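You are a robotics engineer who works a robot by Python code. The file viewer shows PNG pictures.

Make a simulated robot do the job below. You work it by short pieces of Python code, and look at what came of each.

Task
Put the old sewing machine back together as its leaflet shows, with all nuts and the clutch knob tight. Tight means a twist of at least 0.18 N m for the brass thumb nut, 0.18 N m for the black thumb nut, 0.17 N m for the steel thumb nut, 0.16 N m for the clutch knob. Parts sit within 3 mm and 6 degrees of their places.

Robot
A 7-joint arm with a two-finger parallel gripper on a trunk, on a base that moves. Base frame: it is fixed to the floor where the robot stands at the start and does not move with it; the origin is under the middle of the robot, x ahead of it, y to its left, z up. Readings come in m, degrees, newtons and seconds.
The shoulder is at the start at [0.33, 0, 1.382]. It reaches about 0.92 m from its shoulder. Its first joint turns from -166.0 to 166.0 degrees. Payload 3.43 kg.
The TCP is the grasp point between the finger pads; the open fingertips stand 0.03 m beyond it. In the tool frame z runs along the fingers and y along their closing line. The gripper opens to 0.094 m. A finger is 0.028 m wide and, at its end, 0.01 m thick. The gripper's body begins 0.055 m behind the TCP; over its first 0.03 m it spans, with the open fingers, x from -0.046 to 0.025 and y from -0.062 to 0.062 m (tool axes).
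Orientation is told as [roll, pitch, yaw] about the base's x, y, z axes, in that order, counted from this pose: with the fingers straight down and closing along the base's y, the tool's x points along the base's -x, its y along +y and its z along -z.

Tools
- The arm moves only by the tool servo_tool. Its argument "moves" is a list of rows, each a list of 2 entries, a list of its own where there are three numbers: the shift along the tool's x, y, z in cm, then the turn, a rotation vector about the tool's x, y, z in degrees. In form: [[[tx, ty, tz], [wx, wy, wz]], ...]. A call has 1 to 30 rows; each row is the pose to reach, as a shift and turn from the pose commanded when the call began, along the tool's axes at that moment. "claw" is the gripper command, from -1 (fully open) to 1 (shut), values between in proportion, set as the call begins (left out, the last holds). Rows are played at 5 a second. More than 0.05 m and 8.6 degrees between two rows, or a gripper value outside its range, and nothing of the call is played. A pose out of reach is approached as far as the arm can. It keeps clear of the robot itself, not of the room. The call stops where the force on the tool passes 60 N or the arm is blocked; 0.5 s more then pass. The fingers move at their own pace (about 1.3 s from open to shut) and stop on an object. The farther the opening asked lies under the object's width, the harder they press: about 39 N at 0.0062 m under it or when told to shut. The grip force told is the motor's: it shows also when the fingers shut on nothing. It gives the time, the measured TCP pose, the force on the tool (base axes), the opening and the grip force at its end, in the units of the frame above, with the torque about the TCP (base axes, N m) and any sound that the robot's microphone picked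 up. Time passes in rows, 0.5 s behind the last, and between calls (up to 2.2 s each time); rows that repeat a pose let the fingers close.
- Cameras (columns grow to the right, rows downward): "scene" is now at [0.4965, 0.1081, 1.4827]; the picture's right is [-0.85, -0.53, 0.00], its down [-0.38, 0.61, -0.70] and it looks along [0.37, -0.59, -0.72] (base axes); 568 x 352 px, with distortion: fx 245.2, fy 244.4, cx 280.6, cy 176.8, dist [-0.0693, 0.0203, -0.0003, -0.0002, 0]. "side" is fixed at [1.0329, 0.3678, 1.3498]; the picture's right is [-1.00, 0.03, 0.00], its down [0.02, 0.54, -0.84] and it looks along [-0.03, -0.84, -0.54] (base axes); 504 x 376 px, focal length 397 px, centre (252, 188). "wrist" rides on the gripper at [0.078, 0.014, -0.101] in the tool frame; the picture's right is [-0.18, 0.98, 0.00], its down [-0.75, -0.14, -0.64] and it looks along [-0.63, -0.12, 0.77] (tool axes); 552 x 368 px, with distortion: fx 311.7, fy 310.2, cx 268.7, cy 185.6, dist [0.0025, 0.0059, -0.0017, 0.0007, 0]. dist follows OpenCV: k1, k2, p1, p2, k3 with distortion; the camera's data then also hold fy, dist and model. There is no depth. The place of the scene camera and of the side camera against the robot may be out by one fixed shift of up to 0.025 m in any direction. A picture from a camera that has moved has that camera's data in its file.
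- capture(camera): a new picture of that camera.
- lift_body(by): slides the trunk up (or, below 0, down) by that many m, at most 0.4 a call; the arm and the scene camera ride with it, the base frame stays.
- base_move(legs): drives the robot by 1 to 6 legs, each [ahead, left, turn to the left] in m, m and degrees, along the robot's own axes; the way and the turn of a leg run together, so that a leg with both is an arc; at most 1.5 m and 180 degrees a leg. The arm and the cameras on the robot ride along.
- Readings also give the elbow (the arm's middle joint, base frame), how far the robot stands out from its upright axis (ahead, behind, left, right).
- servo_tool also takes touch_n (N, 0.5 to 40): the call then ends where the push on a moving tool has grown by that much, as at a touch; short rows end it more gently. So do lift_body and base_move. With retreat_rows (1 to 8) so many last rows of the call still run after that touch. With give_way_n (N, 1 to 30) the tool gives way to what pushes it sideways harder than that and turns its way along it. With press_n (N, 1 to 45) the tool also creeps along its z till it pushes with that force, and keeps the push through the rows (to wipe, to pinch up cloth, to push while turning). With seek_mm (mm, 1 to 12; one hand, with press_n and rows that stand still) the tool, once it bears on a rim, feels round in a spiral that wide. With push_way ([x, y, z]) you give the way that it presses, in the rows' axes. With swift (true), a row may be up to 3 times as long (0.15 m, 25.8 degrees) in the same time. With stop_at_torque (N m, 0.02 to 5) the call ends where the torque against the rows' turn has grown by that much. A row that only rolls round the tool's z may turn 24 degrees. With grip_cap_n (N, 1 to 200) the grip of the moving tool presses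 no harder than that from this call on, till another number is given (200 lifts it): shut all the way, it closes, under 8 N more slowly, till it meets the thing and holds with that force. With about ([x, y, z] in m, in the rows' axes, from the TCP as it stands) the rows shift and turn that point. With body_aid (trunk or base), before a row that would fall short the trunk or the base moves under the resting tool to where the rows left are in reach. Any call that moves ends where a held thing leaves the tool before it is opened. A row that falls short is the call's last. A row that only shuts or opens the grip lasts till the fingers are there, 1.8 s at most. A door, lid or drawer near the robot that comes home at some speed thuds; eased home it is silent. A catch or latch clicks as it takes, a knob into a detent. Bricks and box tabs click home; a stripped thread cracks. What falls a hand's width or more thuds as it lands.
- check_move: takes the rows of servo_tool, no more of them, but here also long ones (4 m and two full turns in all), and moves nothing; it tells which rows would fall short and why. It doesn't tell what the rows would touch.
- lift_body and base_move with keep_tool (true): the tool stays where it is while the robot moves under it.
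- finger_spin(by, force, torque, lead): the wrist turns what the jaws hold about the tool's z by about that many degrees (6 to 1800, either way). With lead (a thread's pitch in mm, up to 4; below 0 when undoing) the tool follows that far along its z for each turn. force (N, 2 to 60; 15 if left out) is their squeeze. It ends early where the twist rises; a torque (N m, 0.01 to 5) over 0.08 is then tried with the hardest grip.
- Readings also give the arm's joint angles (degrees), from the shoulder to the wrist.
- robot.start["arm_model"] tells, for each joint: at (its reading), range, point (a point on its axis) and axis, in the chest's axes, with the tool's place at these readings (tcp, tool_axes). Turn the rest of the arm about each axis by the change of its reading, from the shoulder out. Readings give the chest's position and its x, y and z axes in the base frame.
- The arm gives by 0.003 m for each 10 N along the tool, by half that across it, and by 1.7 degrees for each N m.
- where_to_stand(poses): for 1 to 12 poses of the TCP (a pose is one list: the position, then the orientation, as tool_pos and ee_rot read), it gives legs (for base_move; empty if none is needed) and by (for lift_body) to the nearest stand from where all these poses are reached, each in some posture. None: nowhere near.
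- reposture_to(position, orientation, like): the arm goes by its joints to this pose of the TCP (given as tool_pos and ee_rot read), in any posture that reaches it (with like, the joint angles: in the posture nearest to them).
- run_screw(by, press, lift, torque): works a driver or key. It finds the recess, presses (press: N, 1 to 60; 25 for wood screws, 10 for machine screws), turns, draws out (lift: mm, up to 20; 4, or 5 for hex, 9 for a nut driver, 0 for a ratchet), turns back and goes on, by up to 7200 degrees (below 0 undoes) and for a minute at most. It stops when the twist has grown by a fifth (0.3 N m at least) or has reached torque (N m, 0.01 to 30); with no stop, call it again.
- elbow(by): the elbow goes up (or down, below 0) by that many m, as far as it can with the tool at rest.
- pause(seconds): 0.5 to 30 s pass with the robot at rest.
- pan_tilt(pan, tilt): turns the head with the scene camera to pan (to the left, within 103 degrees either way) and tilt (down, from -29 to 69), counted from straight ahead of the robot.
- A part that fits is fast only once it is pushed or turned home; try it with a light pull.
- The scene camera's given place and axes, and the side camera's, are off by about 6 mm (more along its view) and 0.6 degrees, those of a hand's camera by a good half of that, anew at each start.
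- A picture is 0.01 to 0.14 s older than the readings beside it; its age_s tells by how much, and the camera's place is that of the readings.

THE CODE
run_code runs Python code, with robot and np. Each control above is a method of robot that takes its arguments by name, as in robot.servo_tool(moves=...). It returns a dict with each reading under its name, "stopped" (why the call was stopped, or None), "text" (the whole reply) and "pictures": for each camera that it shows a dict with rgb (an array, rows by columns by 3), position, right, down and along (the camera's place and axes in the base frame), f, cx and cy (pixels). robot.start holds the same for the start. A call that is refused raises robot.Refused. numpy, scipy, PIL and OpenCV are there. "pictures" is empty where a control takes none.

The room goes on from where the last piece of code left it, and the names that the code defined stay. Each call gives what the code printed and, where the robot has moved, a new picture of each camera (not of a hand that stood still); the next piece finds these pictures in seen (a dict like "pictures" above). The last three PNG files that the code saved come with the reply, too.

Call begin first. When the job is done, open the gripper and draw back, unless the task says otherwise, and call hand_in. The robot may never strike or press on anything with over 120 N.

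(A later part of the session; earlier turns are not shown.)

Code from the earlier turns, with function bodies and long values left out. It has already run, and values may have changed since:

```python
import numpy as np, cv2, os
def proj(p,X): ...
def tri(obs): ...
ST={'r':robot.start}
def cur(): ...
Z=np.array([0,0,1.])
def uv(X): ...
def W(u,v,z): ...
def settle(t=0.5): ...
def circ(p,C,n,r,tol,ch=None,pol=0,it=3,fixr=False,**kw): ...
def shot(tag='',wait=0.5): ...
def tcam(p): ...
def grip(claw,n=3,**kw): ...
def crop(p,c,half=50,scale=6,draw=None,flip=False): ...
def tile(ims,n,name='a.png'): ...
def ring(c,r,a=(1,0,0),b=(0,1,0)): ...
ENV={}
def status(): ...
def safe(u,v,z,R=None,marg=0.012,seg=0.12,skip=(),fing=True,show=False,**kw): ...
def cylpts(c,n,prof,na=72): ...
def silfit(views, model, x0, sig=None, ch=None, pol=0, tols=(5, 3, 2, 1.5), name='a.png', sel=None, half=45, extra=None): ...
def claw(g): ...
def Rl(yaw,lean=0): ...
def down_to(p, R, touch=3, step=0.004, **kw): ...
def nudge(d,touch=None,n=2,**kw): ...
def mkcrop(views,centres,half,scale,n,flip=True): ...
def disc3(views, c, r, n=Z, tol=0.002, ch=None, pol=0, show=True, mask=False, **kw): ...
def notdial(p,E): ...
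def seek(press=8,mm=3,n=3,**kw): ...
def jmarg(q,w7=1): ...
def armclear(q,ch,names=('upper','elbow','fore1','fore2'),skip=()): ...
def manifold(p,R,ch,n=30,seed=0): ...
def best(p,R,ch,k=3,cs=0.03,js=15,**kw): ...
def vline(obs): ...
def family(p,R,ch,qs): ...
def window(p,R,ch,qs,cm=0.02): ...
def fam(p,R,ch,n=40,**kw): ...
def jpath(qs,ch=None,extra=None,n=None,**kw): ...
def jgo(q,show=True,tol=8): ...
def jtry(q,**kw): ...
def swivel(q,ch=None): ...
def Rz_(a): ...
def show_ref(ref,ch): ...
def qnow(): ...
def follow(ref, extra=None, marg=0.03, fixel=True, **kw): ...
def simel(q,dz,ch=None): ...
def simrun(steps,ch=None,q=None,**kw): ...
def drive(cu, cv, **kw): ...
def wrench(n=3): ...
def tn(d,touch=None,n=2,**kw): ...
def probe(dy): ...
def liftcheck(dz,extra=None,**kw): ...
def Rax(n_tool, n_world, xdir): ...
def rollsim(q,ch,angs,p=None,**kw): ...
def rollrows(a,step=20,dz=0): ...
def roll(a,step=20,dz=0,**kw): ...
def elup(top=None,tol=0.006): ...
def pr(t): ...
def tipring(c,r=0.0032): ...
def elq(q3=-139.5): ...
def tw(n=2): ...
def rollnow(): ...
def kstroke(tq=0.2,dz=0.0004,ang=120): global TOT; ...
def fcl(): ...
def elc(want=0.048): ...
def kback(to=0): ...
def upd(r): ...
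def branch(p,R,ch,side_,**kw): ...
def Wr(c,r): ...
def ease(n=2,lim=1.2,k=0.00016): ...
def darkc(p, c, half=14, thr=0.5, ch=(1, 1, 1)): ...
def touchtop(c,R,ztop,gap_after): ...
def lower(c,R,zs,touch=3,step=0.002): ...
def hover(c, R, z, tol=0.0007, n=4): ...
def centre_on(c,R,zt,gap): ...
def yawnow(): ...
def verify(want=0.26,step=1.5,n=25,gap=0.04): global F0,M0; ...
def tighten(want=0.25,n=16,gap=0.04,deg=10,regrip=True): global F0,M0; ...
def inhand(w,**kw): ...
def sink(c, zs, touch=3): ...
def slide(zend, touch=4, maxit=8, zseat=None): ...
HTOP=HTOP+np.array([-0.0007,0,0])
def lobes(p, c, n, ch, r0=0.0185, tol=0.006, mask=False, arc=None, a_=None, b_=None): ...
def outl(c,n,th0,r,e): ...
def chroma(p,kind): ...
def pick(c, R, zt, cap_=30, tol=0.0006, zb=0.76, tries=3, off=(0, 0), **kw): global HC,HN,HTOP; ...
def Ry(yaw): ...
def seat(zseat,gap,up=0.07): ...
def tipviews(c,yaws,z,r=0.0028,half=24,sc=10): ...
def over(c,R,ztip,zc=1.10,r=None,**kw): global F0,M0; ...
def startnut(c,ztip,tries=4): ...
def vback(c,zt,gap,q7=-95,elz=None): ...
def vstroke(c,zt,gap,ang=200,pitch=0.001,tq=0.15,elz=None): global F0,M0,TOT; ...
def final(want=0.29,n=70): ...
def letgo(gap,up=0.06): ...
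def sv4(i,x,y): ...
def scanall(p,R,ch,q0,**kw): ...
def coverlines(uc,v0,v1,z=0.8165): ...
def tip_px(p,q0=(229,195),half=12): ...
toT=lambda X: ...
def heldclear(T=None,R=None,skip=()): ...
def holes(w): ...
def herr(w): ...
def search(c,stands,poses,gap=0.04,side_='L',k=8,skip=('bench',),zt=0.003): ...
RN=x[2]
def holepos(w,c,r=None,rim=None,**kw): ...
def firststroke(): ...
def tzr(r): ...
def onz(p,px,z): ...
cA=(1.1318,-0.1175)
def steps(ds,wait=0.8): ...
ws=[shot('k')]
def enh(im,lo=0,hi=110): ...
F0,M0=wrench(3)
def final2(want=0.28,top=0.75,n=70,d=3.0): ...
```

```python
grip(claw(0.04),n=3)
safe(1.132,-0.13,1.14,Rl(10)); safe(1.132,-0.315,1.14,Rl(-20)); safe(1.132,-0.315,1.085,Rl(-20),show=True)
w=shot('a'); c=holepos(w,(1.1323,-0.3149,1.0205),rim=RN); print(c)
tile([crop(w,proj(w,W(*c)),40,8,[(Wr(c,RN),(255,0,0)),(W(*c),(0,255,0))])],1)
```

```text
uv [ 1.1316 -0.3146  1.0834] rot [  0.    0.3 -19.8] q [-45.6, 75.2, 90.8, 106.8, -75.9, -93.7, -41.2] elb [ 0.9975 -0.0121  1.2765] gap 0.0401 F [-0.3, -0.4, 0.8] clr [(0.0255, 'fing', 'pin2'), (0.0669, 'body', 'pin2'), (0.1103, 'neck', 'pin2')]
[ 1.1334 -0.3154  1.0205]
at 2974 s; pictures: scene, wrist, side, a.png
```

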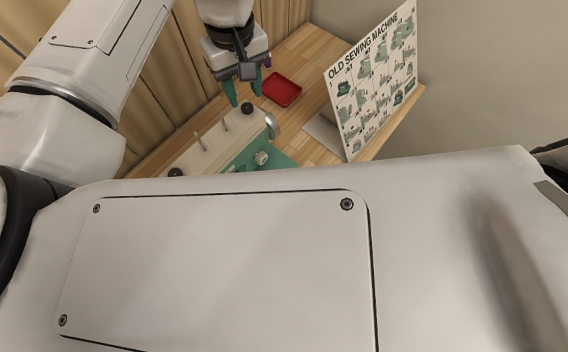

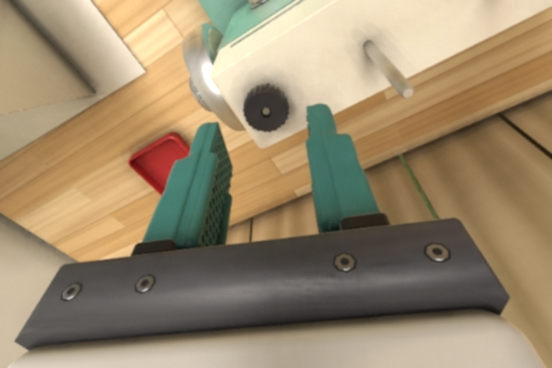

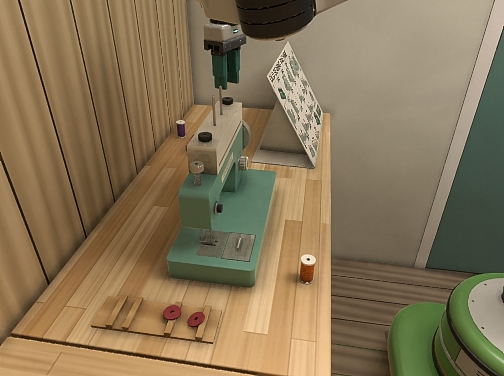

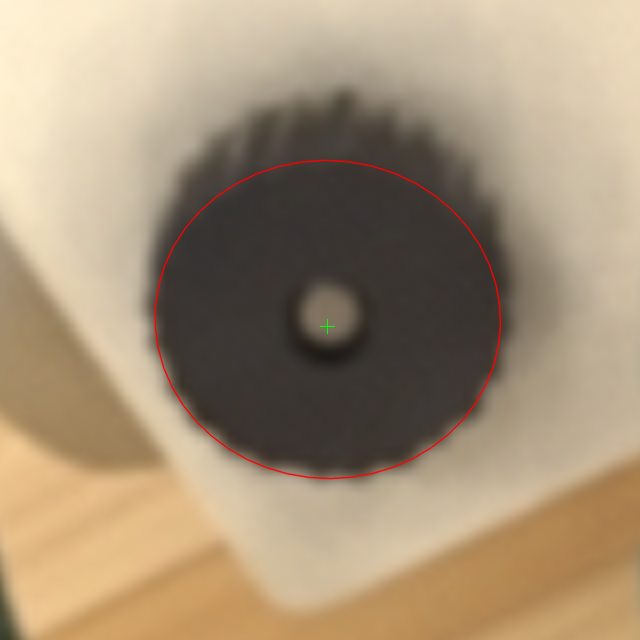

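```python
cA=(1.1327,-0.3152)
r=down_to(W(cA[0],cA[1],1.0402),Rl(-20),touch=3); print(r['stopped']); w=shot('a'); print(uv(w['T']))
assert not r['stopped']
F0,M0=wrench(3); r=grip(1,n=4,grip_cap_n=39); print(ease(2),r['finger_gap'])
final2(n=26,d=2.4); status()
```

```text
None
[ 1.1322 -0.3161  1.0403]
[ 0.1 -0.5  0.2] 0.0242
top stopped in row 4: the torque grew by the amount asked; the commanded pose is now the measured one
[(0.6, -0.05, -0.12, 0.0242), (1.2, -0.12, -0.1, 0.0242), (3.6, -0.4, -0.14, 0.0242), (5.8, -0.25, -0.16, 0.0242), (8.5, -0.45, -0.15, 0.0239), (10.4, -0.5, -0.29, 0.0239), ('held', -0.233), (10.8, 0.01, -0.07, 0.024)]
uv [ 1.1323 -0.3172  1.0401] rot [  0.   -0.1 -30.6] q [-45.6, 73.0, 95.3, 104.7, -72.2, -89.3, -29.6] elb [ 0.9918 -0.0173  1.2608] gap 0.024 F [-2.0, 0.0, 1.1] clr [(0.0033, 'fing', 'cover'), (0.0245, 'body', 'pin2'), (0.0738, 'neck', 'pin2')]
at 3007 s; pictures: scene, wrist, side
```

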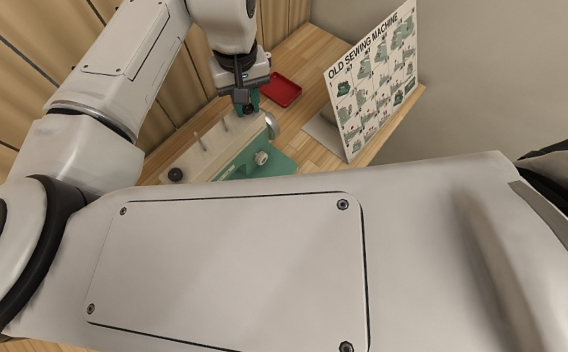

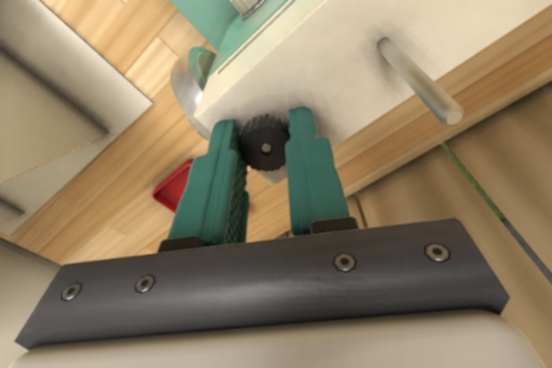

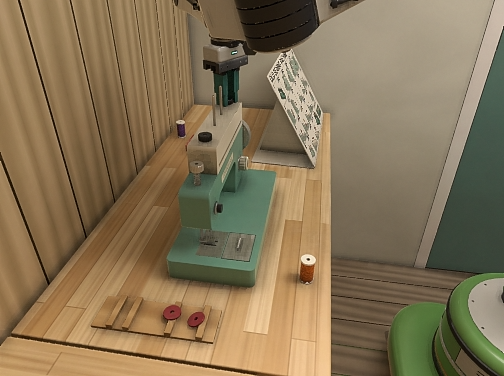

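```python
y0=yawnow(); log=[]
for i in range(14):
    r=upd(robot.servo_tool(moves=[[[0,0,0],[0,0,0.6*k/3]] for k in range(1,4)])); m=float((np.array(r['moment'])-M0)@cur()[1][:,2]); settle(0.8); F,tz,M=tw(2)
    log.append((round(float((y0-yawnow()+5)%360-5),1),round(m,2),round(tz,2),r['finger_gap']))
    if -tz>0.34 or -m>0.75:
        settle(3); F,tz,M=tw(3); log.append(('held',tz))
        if -tz>0.32 or -m>0.75: break
print(log)
```

```text
[(-0.1, -0.18, -0.27, 0.024), (0.6, -0.69, -0.48, 0.024), ('held', -0.483)]
at 3016 s; pictures: scene, wrist, side
```

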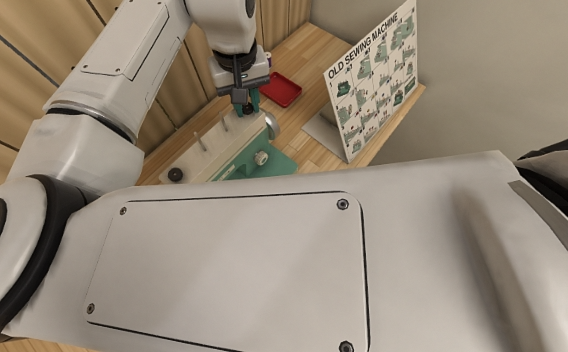

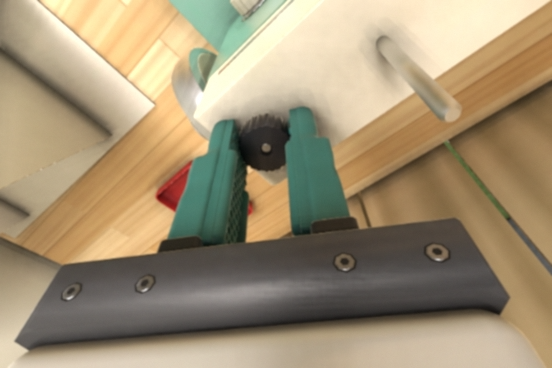

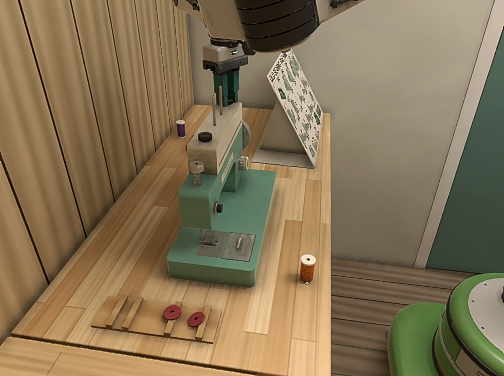

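```python
w=letgo(0.04,up=0.05); nudge((0,0,0.05),n=4); status()
ENV['nutL']=('c',np.array([1.132,-0.1175,1.007]),np.array([1.132,-0.1175,1.009]),0.0125); ENV['nutR']=('c',np.array([1.1325,-0.3152,1.007]),np.array([1.1325,-0.3152,1.009]),0.0125)
HN=np.array([0,0,-1.0])
vs=[]
for yaw in (-90,0,90):
    safe(1.132,-0.2225,1.135,Rl(yaw)); vs.append(shot('pin'))
P1=(1.1322,-0.1925,1.071); P2=(1.1322,-0.2524,1.071)
vv=vs+vs; cs=[proj(p,W(*P1)) for p in vs]+[proj(p,W(*P2)) for p in vs]; print(np.round(cs))
tile([crop(p,q,20,10,[(Wr(P,0.00265),(0,0,255)),(W(*P),(0,0,255))]) for p,q,P in zip(vv,cs,[P1]*3+[P2]*3)],3); f_=mkcrop(vv,cs,20,10,3,flip=False)
```

```text
uv [ 1.1328 -0.3165  1.1408] rot [ -0.2   0.1 -31.2] q [-44.6, 80.4, 85.9, 107.9, -82.2, -96.8, -31.2] elb [ 1.0065 -0.0126  1.3113] gap 0.0404 F [-0.6, -1.1, -0.6] clr [(0.0492, 'fing', 'pin2'), (0.124, 'body', 'pin2'), (0.1654, 'neck', 'pin2')]
[[253.  54.]
 [319. 100.]
 [277. 150.]
 [273. 150.]
 [218. 118.]
 [257.  52.]]
at 3031 s; pictures: scene, wrist, side, a.png
```

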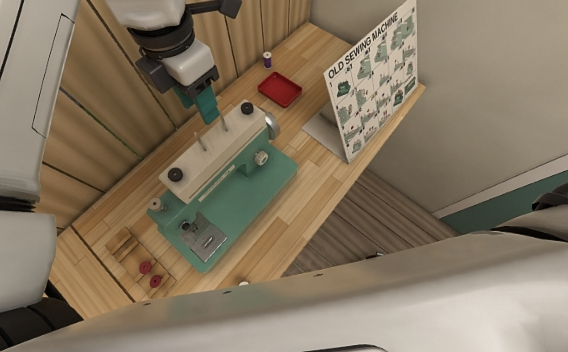

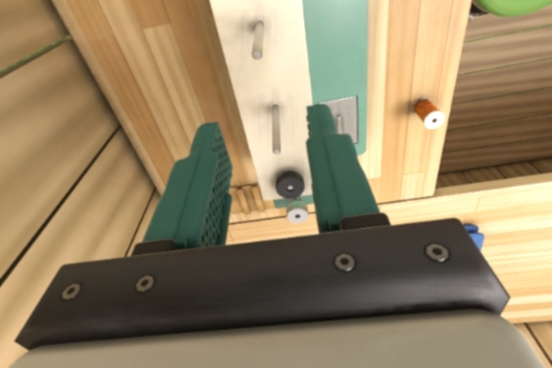

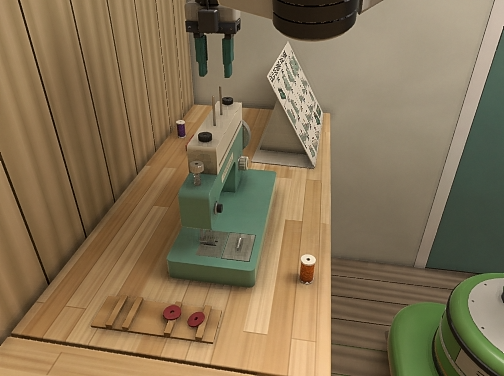

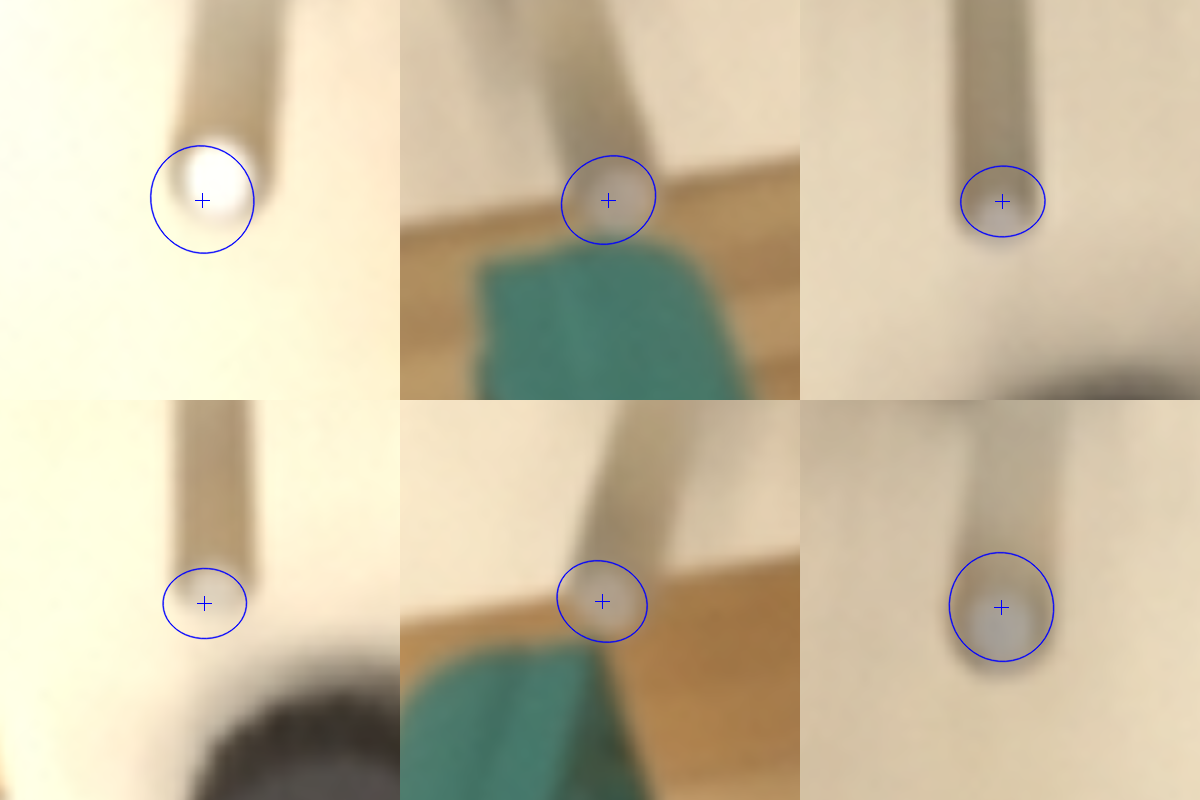

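```python
X1,e1=tri([f_(0,218,180),f_(1,614,202),f_(2,998,214)]); X2,e2=tri([f_(3,216,594),f_(4,606,604),f_(5,1000,624)]); print(uv(X1),e1,uv(X2),e2)
P1=uv(X1); P2=uv(X2)
search((1.101,0.108),[(0.85,-0.22),(0.72,-0.24),(0.8,-0.22)],[(0,0),(-90,0),(90,0),(180,0)],gap=0.05,k=12,zt=0.015)
```

```text
[ 1.1328 -0.1918  1.0707] [0.7506 0.7163 0.5971] [ 1.1326 -0.2519  1.071 ] [0.6576 0.6314 0.7493]
at 3031 s; pictures: none, as the robot has not moved
```

```python
search((1.101,0.108),[(0.85,-0.22),(0.72,-0.24),(0.8,-0.22)],[(0,0),(-90,0),(90,0),(180,0)],gap=0.05,k=12,zt=0.015,skip=('bench','rack'))
for k in ('bed','column','arm','rod','shirt','sidetable','postS'): print(k,ENV[k][:3])
q=simrun([(1.12,0.05,1.14,Rl(0)),(1.12,0.12,1.0,Rl(0)),(1.12,0.108,0.88,Rl(0)),(1.101,0.108,0.8,Rl(0))],skip=('rack',))
```

```text
(0.0792, (0.85, -0.22), -90, 0, [(0.0643, 'fing', 'sidetable'), (0.0743, 'body', 'bed'), (0.088, 'neck', 'arm')], array([-106.,   55.,  109.,   81.,  -56.,  -69.,  103.]), array([0.8011, 0.0734, 1.1466]))
(0.0792, (0.72, -0.24), -90, 0, [(0.0643, 'fing', 'sidetable'), (0.0743, 'body', 'bed'), (0.088, 'neck', 'arm')], array([-79.,  57., 100.,  55., -67., -64., 106.]), array([0.8137, 0.0561, 1.1652]))
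(0.0792, (0.8, -0.22), -90, 0, [(0.0643, 'fing', 'sidetable'), (0.0744, 'body', 'bed'), (0.088, 'neck', 'arm')], array([-96.,  56., 107.,  74., -60., -67., 101.]), array([0.8046, 0.084 , 1.1557]))
(0.0573, (0.85, -0.22), 0, 0, [(0.044, 'fing', 'sidetable'), (0.0666, 'body', 'bed'), (0.088, 'neck', 'arm')], array([-106.,   55.,  109.,   81.,  -56.,  -69.,   13.]), array([0.8011, 0.0734, 1.1466]))
(0.0573, (0.85, -0.22), 180, 0, [(0.044, 'fing', 'sidetable'), (0.0666, 'body', 'bed'), (0.088, 'neck', 'arm')], array([-109.,   49.,  103.,   81.,  -49.,  -75., -163.]), array([0.7935, 0.0498, 1.1205]))
(0.0573, (0.72, -0.24), 0, 0, [(0.044, 'fing', 'sidetable'), (0.0666, 'body', 'bed'), (0.088, 'neck', 'arm')], array([-79.,  57., 100.,  55., -67., -64.,  16.]), array([0.8137, 0.0561, 1.1653]))
(0.0573, (0.72, -0.24), 180, 0, [(0.044, 'fing', 'sidetable'), (0.0666, 'body', 'bed'), (0.088, 'neck', 'arm')], array([ -79.,   57.,  100.,   55.,  -67.,  -64., -164.]), array([0.8136, 0.0561, 1.1652]))
(0.0573, (0.8, -0.22), 0, 0, [(0.044, 'fing', 'sidetable'), (0.0666, 'body', 'bed'), (0.088, 'neck', 'arm')], array([-96.,  56., 107.,  74., -60., -67.,  11.]), array([0.8046, 0.084 , 1.1557]))
(0.0573, (0.8, -0.22), 180, 0, [(0.044, 'fing', 'sidetable'), (0.0666, 'body', 'bed'), (0.088, 'neck', 'arm')], array([ -99.,   48.,   97.,   75.,  -50.,  -75., -164.]), array([0.7925, 0.0556, 1.1205]))
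(0.0342, (0.85, -0.22), 90, 0, [(0.0213, 'cam', 'arm'), (0.0643, 'fing', 'sidetable'), (0.0868, 'body', 'bed')], array([-106.,   55.,  109.,   81.,  -56.,  -69.,  -77.]), array([0.8011, 0.0734, 1.1466]))
(0.0342, (0.72, -0.24), 90, 0, [(0.0213, 'cam', 'arm'), (0.0643, 'fing', 'sidetable'), (0.0868, 'body', 'bed')], array([-79.,  57., 100.,  55., -67., -64., -74.]), array([0.8136, 0.0561, 1.1653]))
(0.0342, (0.8, -0.22), 90, 0, [(0.0213, 'cam', 'arm'), (0.0643, 'fing', 'sidetable'), (0.0869, 'body', 'bed')], array([-96.,  56., 107.,  74., -60., -67., -79.]), array([0.8046, 0.084 , 1.1557]))
bed ('b', array([ 1.0995, -0.1775,  0.785 ]), array([0.0875, 0.1895, 0.025 ]))
column ('b', array([ 1.132 , -0.2925,  0.8765]), array([0.029 , 0.0475, 0.0765]))
arm ('b', array([ 1.132 , -0.179 ,  0.9065]), array([0.029 , 0.161 , 0.0465]))
rod ('b', array([ 1.1325, -0.259 ,  0.959 ]), array([0.0105, 0.024 , 0.009 ]))
shirt ('b', array([0.905, 0.41 , 0.78 ]), array([0.125, 0.14 , 0.02 ]))
sidetable ('b', array([0.5   , 0.4925, 0.731 ]), array([1.    , 0.3075, 0.031 ]))
postS ('c', array([ 1.1321, -0.0523,  0.95  ]), array([ 1.1321, -0.0523,  0.983 ]))
   (1.12, 0.05, 1.14) [-84.  84.  87.  91. -84. -93.  -7.] 0.0 (0.0354, 'fing', 'pin1') [0.7976 0.1199 1.3334] (0.2673, 'fore2', 'wall')
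   (1.12, 0.12, 1.0) [-84.  74.  95.  74. -75. -81.   7.] 0.0 (0.1043, 'fing', 'arm') [0.7954 0.1063 1.2645] (0.2682, 'fore2', 'postS')
   (1.12, 0.108, 0.88) [-80.  64.  99.  63. -70. -71.  11.] 0.0 (0.074, 'body', 'arm') [0.8131 0.0767 1.2037] (0.1856, 'fore2', 'arm')
   (1.101, 0.108, 0.8) [-78.  57. 100.  53. -68. -63.  17.] 0.0 (0.01, 'fing', 'bench') [0.8172 0.0519 1.1651] (0.1495, 'fore2', 'arm')
at 3031 s; pictures: none, as the robot has not moved
```

```python
safe(1.125,-0.2,1.145,Rl(20)); safe(1.12,0.05,1.14,Rl(0)); safe(1.12,0.115,1.0,Rl(0),show=True)
vs=[]
for yaw,dv in ((0,0),(-90,0),(-170,0)):
    safe(1.124,0.107,0.87,Rl(yaw)); vs.append(shot('felt'))
status()
Cf=(1.124,0.106,0.774); cs=[proj(p,W(*Cf)) for p in vs]; print(np.round(cs))
tile([crop(p,q,80,4) for p,q in zip(vs,cs)],3); f_=mkcrop(vs,cs,80,4,3,flip=False)
```

```text
uv [1.1181 0.1148 1.0009] rot [ 0.2  0.  -0. ] q [-84.3, 71.8, 92.3, 75.7, -72.6, -83.4, 7.2] elb [0.7937 0.103  1.2568] gap 0.0404 F [-0.8, -0.1, 0.0] clr [(0.1043, 'fing', 'arm'), (0.1235, 'body', 'postS'), (0.1707, 'neck', 'postS')]
NO [1.124 0.107 0.87 ] would fall short: row 5 (row 5: joint 7 at its end (1 is at the shoulder); short by 0.001 m and 7.0 degrees; another posture of the arm reaches the last pose; with body_aid the robot looks for a place from which the rows are in reach)
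Traceback (most recent call last):
  File "code281", line 4, in <module>
    safe(1.124,0.107,0.87,Rl(yaw)); vs.append(shot('felt'))
    ~~~~^^^^^^^^^^^^^^^^^^^^^^^^^^
  File "code30", line 58, in safe
    if not okmove(p1,R1): raise RuntimeError('reach')
                          ^^^^^^^^^^^^^^^^^^^^^^^^^^^
RuntimeError: reach
at 3045 s; pictures: scene, wrist, side
```

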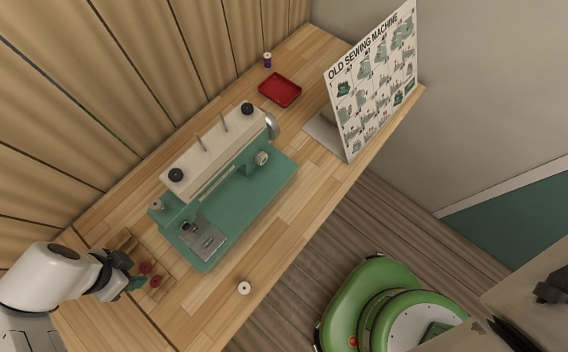

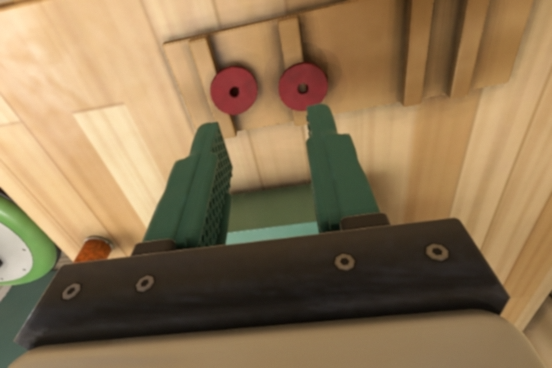

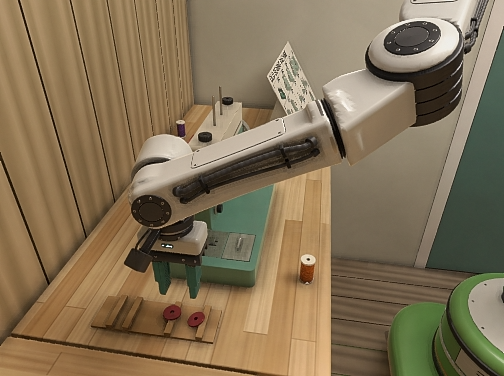

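```python
safe(1.124,0.107,0.87,Rl(-150)); vs.append(shot('felt')); status()
Cf=(1.124,0.106,0.774); cs=[proj(p,W(*Cf)) for p in vs]; print(np.round(cs))
tile([crop(p,q,75,4) for p,q in zip(vs,cs)],3); f_=mkcrop(vs,cs,75,4,3,flip=False)
```

```text
uv [1.1255 0.1071 0.8708] rot [  -0.     0.2 -150.2] q [-77.7, 67.0, 105.6, 60.5, -76.1, -65.7, 161.1] elb [0.8278 0.0767 1.2194] gap 0.0404 F [0.6, -0.3, 0.3] clr [(0.0558, 'fing', 'rack'), (0.0674, 'body', 'arm'), (0.0959, 'neck', 'arm')]
[[267.  82.]
 [268.  89.]
 [270.  89.]]
at 3048 s; pictures: scene, wrist, side, a.png
```

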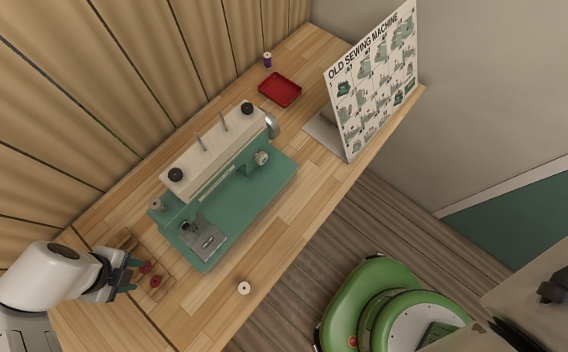

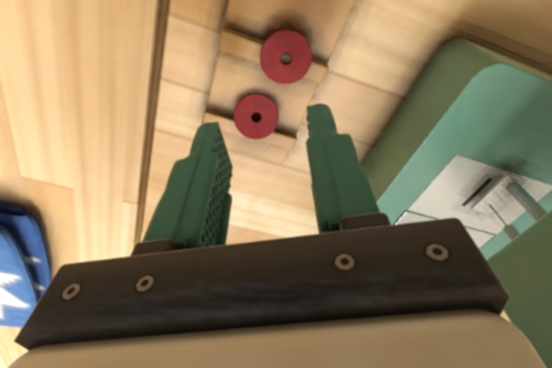

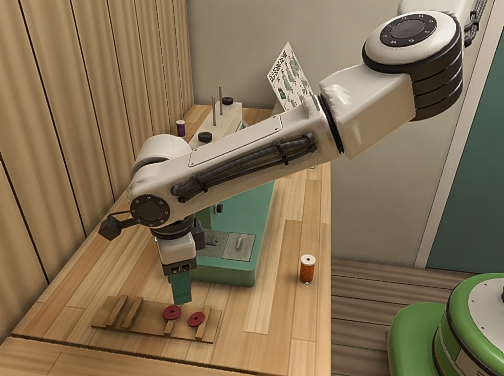

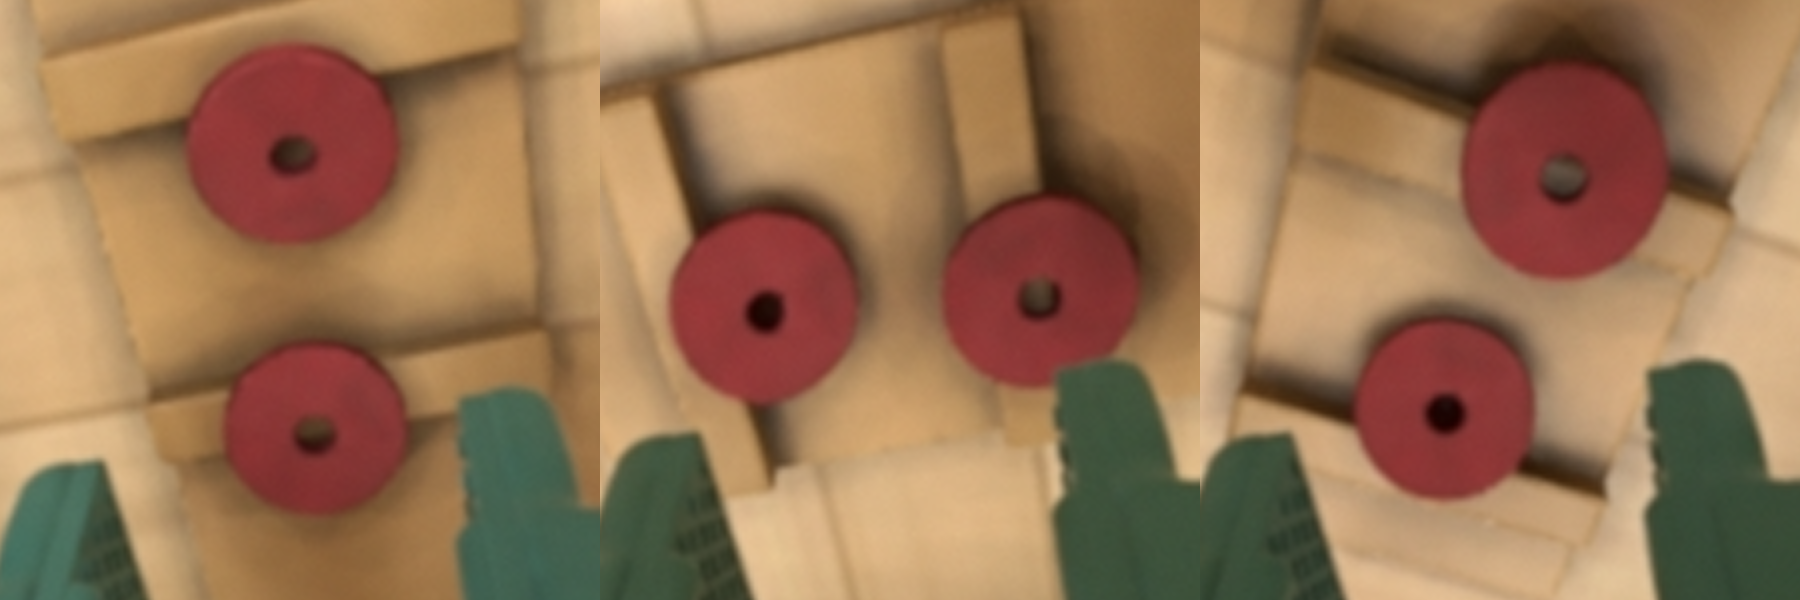

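```python
for a in ([f_(0,293,156),f_(1,766,312),f_(2,1446,414)],[f_(0,314,434),f_(1,1040,298),f_(2,1564,179)]):
    X,e=tri(a); print(uv(X),e)
```

```text
[1.1018 0.1086 0.7745] [0.3349 0.3459 0.3997]
[1.1464 0.1037 0.7767] [0.1094 0.1271 0.184 ]
at 3048 s; pictures: none, as the robot has not moved
```

```python
def feltm(x):
    n=W(x[3],x[4],1.0); return cylpts(W(*x[:3]),n,[(x[5],-x[6]/2),(x[5],x[6]/2)])
RED=(1,-2,0.5)
xa=silfit(vs,feltm,[1.1018,0.1086,0.7745,0.4,0,0.0155,0.003],sig=[.01,.01,.01,1,1,.005,.003],ch=RED,pol=-1,name='a.png',half=35)
xb=silfit(vs,feltm,[1.1464,0.1037,0.7767,0,0,0.0155,0.003],sig=[.01,.01,.01,1,1,.005,.003],ch=RED,pol=-1,name='b.png',half=35)
print(np.degrees(np.arctan(xa[3:5])),np.degrees(np.arctan(xb[3:5])))
```

```text
fit [1.1015 0.1087 0.7727 0.3568 0.0109 0.016  0.0019] med px 0.18 [109, 101, 97]
fit [ 1.1466  0.1038  0.7752  0.0123 -0.0023  0.0159  0.0026] med px 0.15 [95, 86, 113]
[19.634   0.6244] [ 0.7065 -0.134 ]
at 3048 s; pictures: a.png, b.png
```

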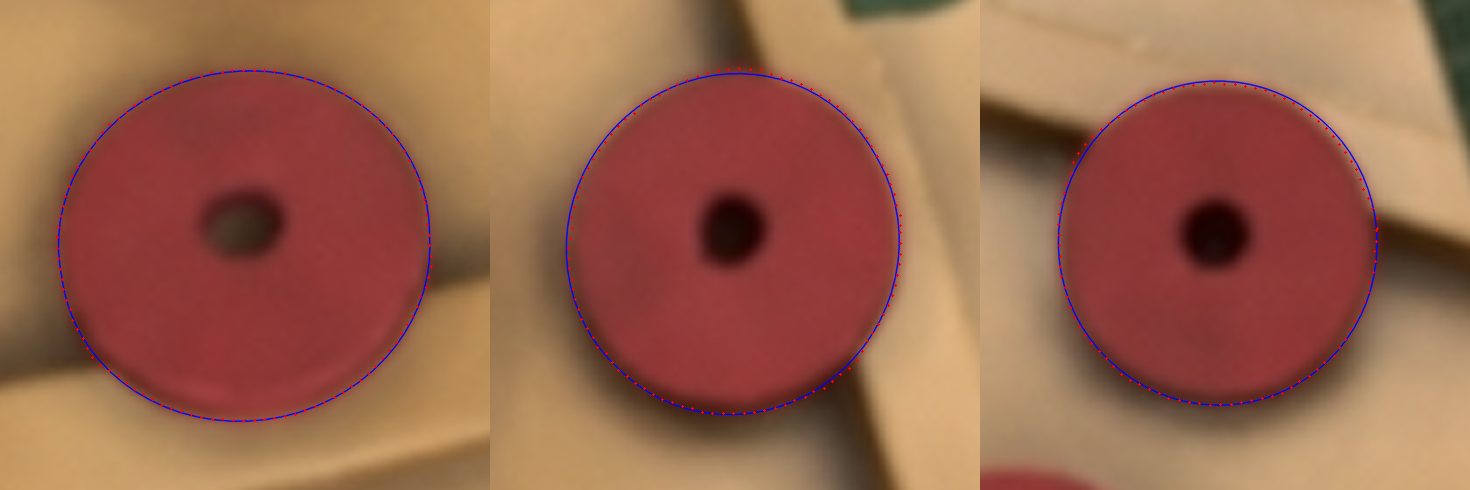

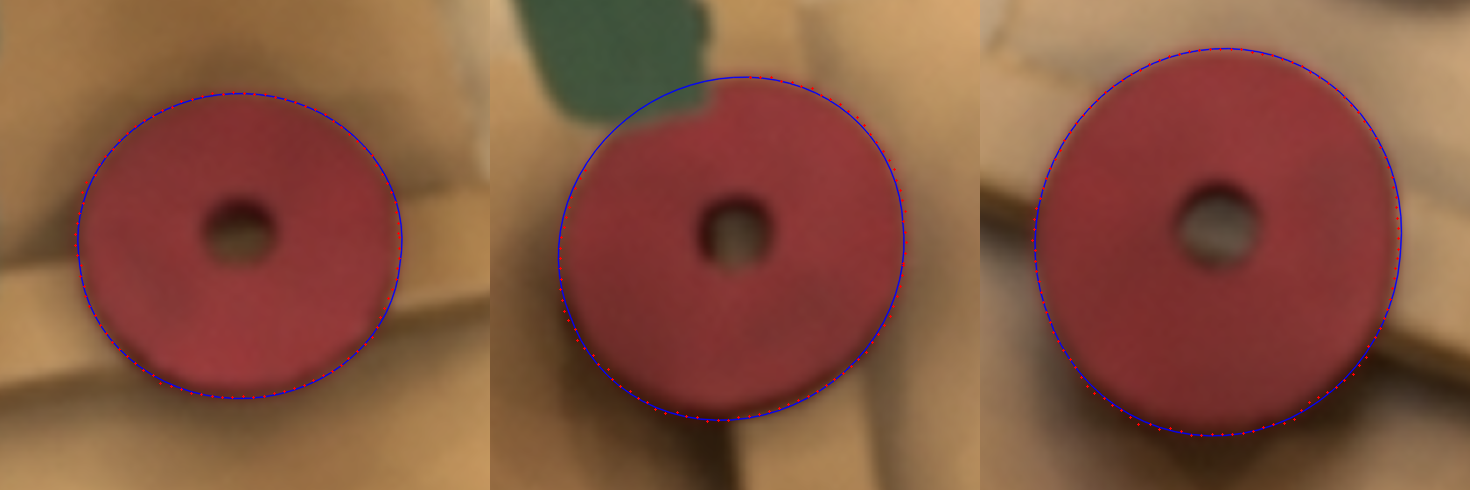

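```python
for nm,pts in (('railA top',[(0,44,62),(0,62,142),(0,520,42),(1,650,96),(1,772,490),(2,1236,398),(2,1604,500)]),('railB top',[(0,150,404),(0,164,462),(0,548,336),(1,940,34),(1,1018,12),(1,1006,444),(2,1316,62),(2,1730,212),(2,1706,274),(2,1294,150)])):
    print(nm,[tuple(uv(onz(*f_(*a),0.7737))[:2]) for a in pts])
for a in ([(0,62,142),(1,650,96),(2,1236,398)],[(0,520,42),(1,772,490),(2,1604,500)],[(0,164,462),(1,1018,12),(2,1316,62)]):
    X,e=tri([f_(*b) for b in a]); print(uv(X),e)
```

```text
railA top [(np.float64(1.0829849557899696), np.float64(0.07588879474630746)), (np.float64(1.0938635432588526), np.float64(0.07507062443780277)), (np.float64(1.0930334623830191), np.float64(0.1434974809277512)), (np.float64(1.0929439053146837), np.float64(0.14398142839467024)), (np.float64(1.0938905718240488), np.float64(0.07517258447236615)), (np.float64(1.092354471198517), np.float64(0.14370790608456382)), (np.float64(1.094526264101939), np.float64(0.0755503623608971))]
railB top [(np.float64(1.1372798154781039), np.float64(0.07678959852152582)), (np.float64(1.1484966027139598), np.float64(0.07627918975754738)), (np.float64(1.1375153332675816), np.float64(0.14466729625864952)), (np.float64(1.1367567879656795), np.float64(0.1443196404099093)), (np.float64(1.1481719308899199), np.float64(0.14507046380816332)), (np.float64(1.1373800000578618), np.float64(0.07678087221323225)), (np.float64(1.1491619559457413), np.float64(0.14341692979183837)), (np.float64(1.149472016906097), np.float64(0.07672485861492657)), (np.float64(1.139219910737818), np.float64(0.07602379393501592)), (np.float64(1.1360615954577546), np.float64(0.14363939907526707))]
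[1.0955 0.1241 0.7955] [83.1319 46.2512 32.2381]
[1.102  0.1097 0.819 ] [78.9045 16.0713 46.2712]
[1.1461 0.1238 0.7899] [67.8285 47.6281 38.517 ]
at 3048 s; pictures: none, as the robot has not moved
```

```python
RF=(1,-1,0)
grip(claw(0.039),n=3)
safe(1.1466,0.1038,0.86,Rl(-90)); safe(1.1466,0.1038,0.822,Rl(-90),skip=('rack','bench'))
w=shot('a'); c=holepos(w,(1.1466,0.1038,0.7767),r=0.0034,ch=RF); o=circ(w,W(*c),Z,0.0034,0.0014,ch=RF,pol=1,mask=False); print(c,o[1:])
tile([crop(w,proj(w,W(*c)),60,7,[(Wr(c,0.0155),(0,0,255)),(Wr(c,o[1]),(0,255,0))])],1)
```

```text
[1.1464 0.103  0.7767] (np.float64(0.003201319841336156), np.float64(0.1276674826019728), 48)
at 3053 s; pictures: scene, wrist, side, a.png
```

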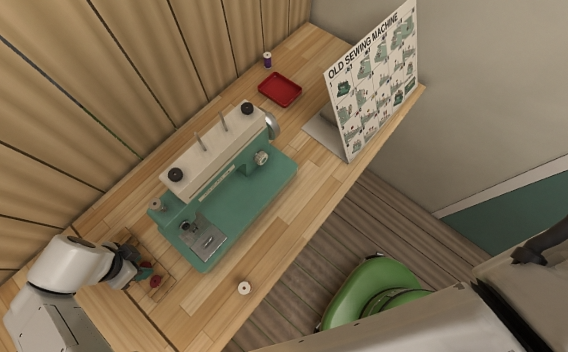

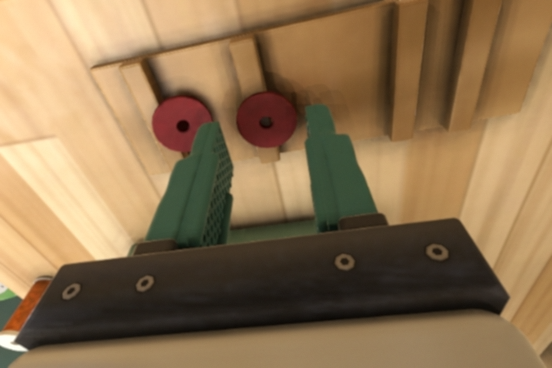

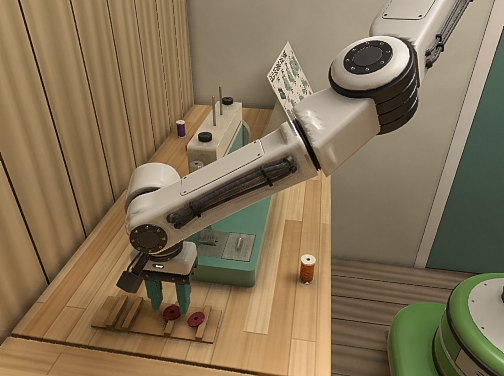

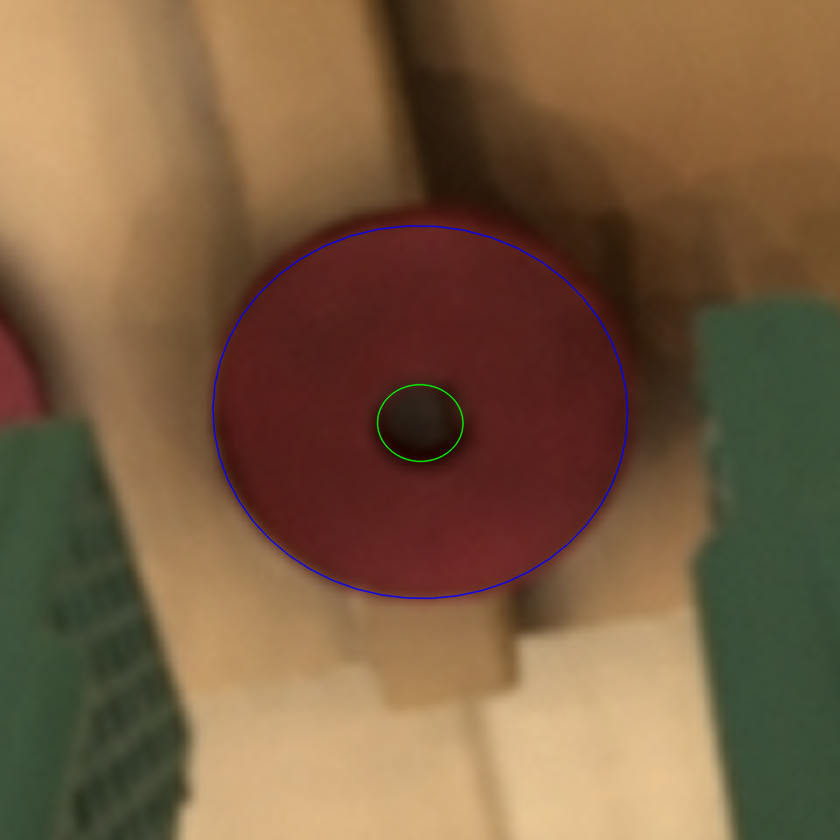

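```python
wg,c=pick((1.1464,0.1034,0.7767),Rl(-90),0.8012,cap_=10,zb=0.7737,off=(0,0.0005),r=0.0032,ch=RF); status()
nudge((0,0,0.025),n=5); w=shot('a'); print(w['gap'])
tile([crop(p,proj(tcam(p),HTOP),60,6,[(p['T']+(ring(HTOP,0.0155)@p['R'].T),(0,0,255))]) for p in (wg,w)],2)
```

```text
centre [1.1466 0.1029 0.7767]
  tool [-0.0012 -0.0001  0.0248] dz -0.0003
  tool [-0.0007 -0.0009  0.025 ] dz -0.0005
  tool [ 0.0001 -0.0001  0.024 ] dz 0.0005
gap 0.0309 grip 10.5 HC [0.0007 0.0002 0.0272] HN [-0.002   0.0006 -1.    ] F [-0.25, 0.18, 1.33]
uv [1.1443 0.1034 0.801 ] rot [  0.2  -0.3 -90. ] q [-68.6, 58.4, 98.9, 42.1, -73.4, -61.4, 109.8] elb [0.8695 0.0354 1.1739] gap 0.0309 F [1.0, 0.1, 0.8] clr [(-0.0112, 'fing', 'rack'), (0.0687, 'body', 'bed'), (0.0826, 'neck', 'arm')]
0.0309
at 3062 s; pictures: scene, wrist, side, a.png
```

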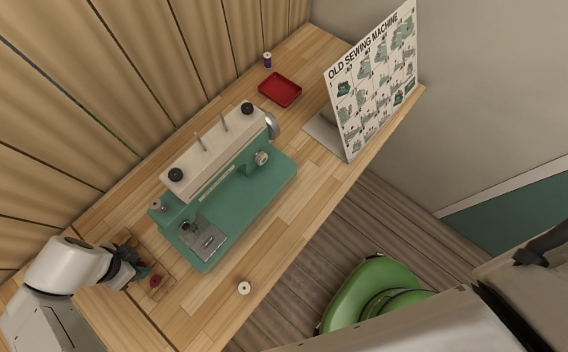

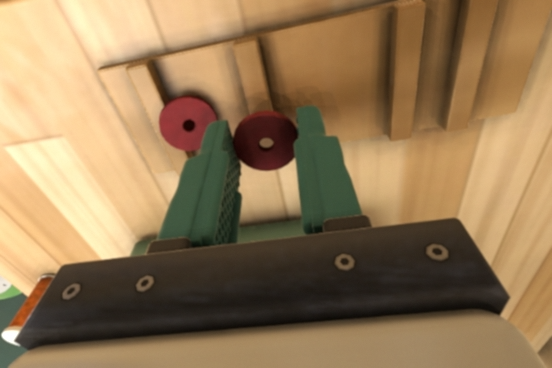

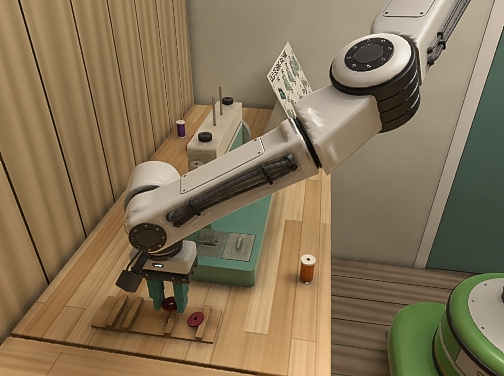

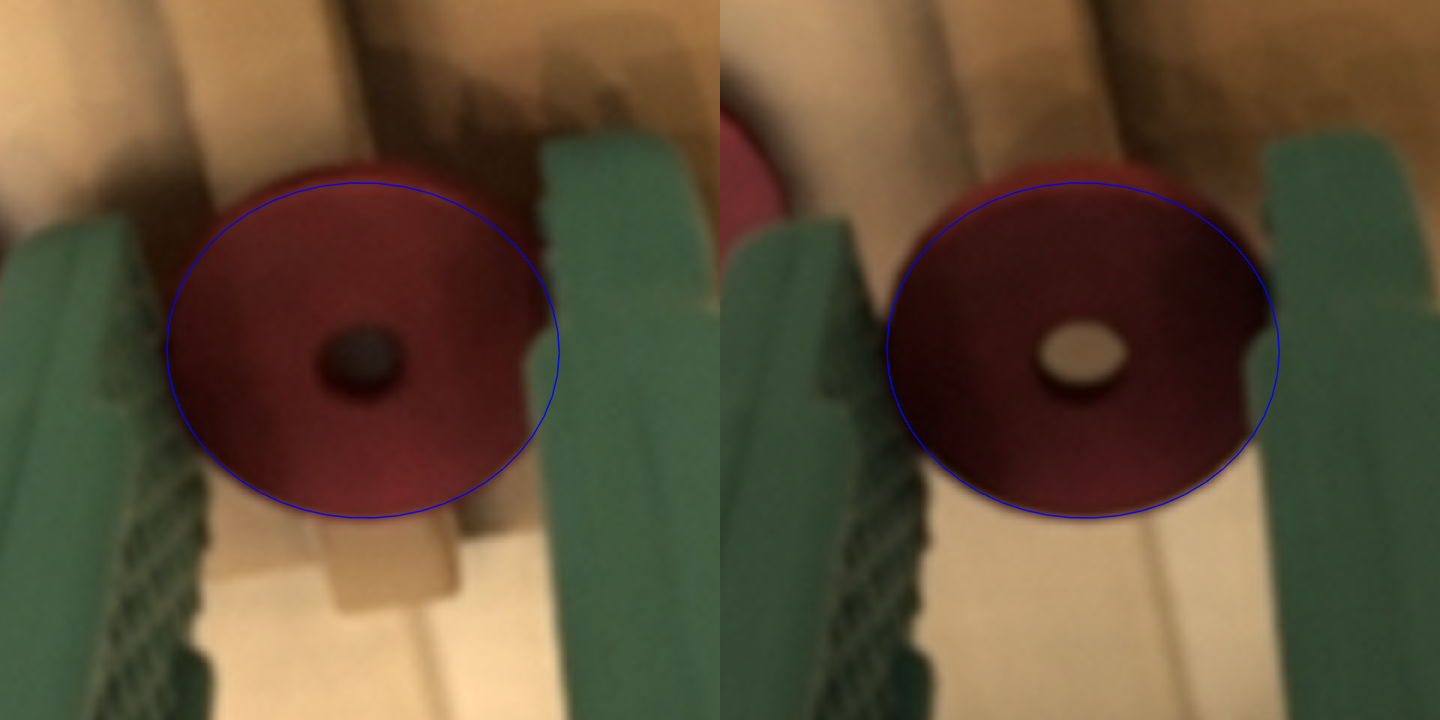

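```python
r=grip(1,n=3,grip_cap_n=16); print(r['finger_gap'],r['grip_force'])
safe(1.14,0.11,0.9,Rl(-90),skip=('rack',)); safe(1.13,0.11,1.02,Rl(-90)); safe(1.13,0.05,1.15,Rl(-90)); safe(1.132,-0.24,1.15,Ry(-90),show=True)
w=over(P2[:2],Ry(-90),1.071,zc=1.14,r=0.0032,ch=RF)
tile([crop(w,proj(tcam(w),HTOP),50,8,[(w['T']+(ring(HTOP,0.0155)@w['R'].T),(0,0,255)),(Wr(P2,0.0025),(0,255,0))])],1)
```

```text
0.0308 15.3
uv [ 1.1324 -0.2394  1.1505] rot [  0.2  -0.1 -89.7] q [-55.5, 78.5, 83.2, 109.7, -81.3, -99.9, 36.9] elb [0.9586 0.0362 1.3047] gap 0.0308 F [-0.1, 0.1, 0.1] clr [(0.0506, 'fing', 'pin2'), (0.1335, 'body', 'pin2'), (0.1668, 'neck', 'pin2')]
in hand [ 0.3 -0.4 -0. ] held [ 1.1328 -0.2517  1.0934]
held [ 1.1334 -0.2525  1.0742]
at 3075 s; pictures: scene, wrist, side, a.png
```

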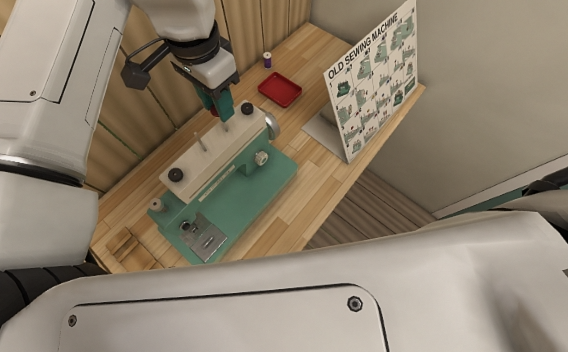

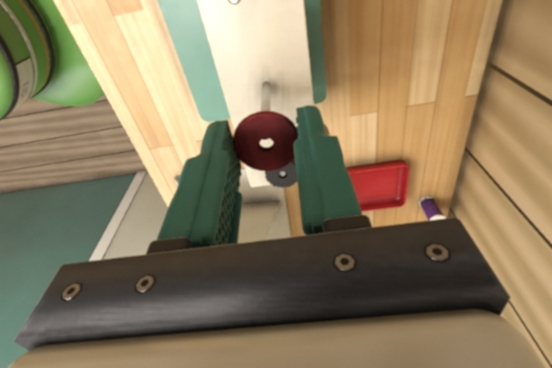

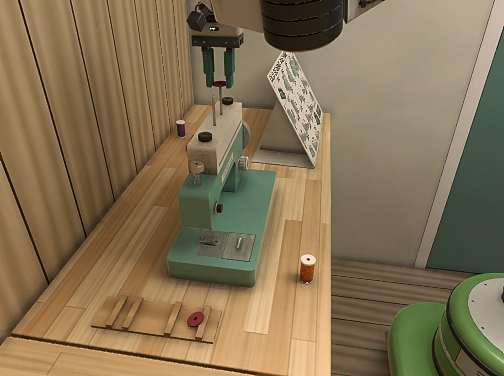

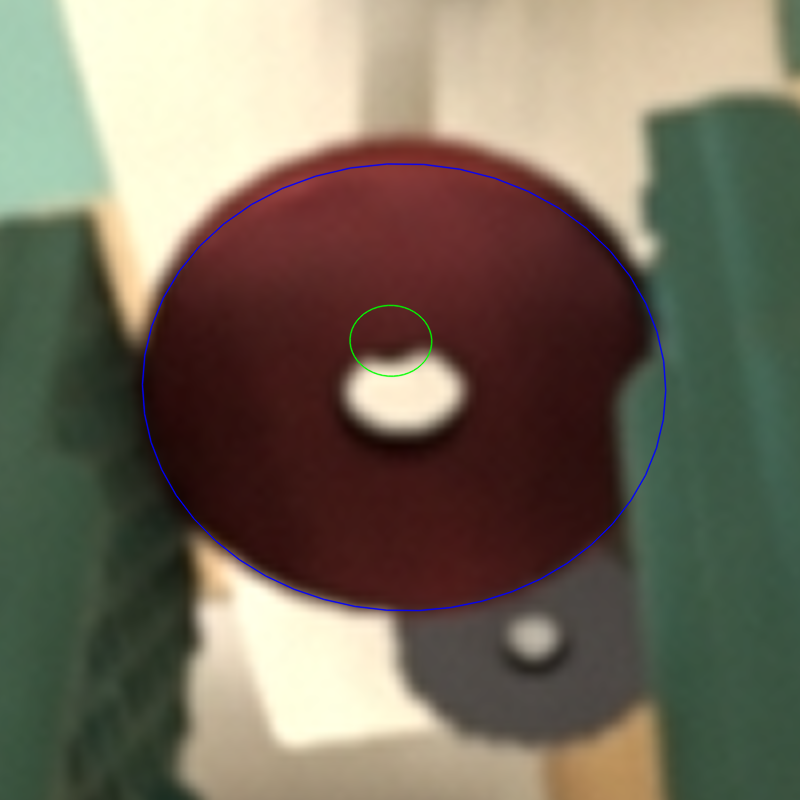

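```python
r,w=sink(P2[:2],[1.0715,1.062],touch=2)
tile([crop(w,proj(tcam(w),HTOP),50,8,[(w['T']+(ring(HTOP,0.0155)@w['R'].T),(0,0,255)),(Wr(P2,0.0025),(0,255,0))])],1)
```

```text
[ 1.1338 -0.2516  1.0724] False (array([ 0.1,  0. , -0.1]), -0.03, array([0.04, 0.  , 0.03]))
   [ 1.132  -0.2518  1.0609] False (array([ 0.1, -0.2, -0.3]), -0.03, array([0.04, 0.  , 0.03]))
at 3079 s; pictures: scene, wrist, side, a.png
```

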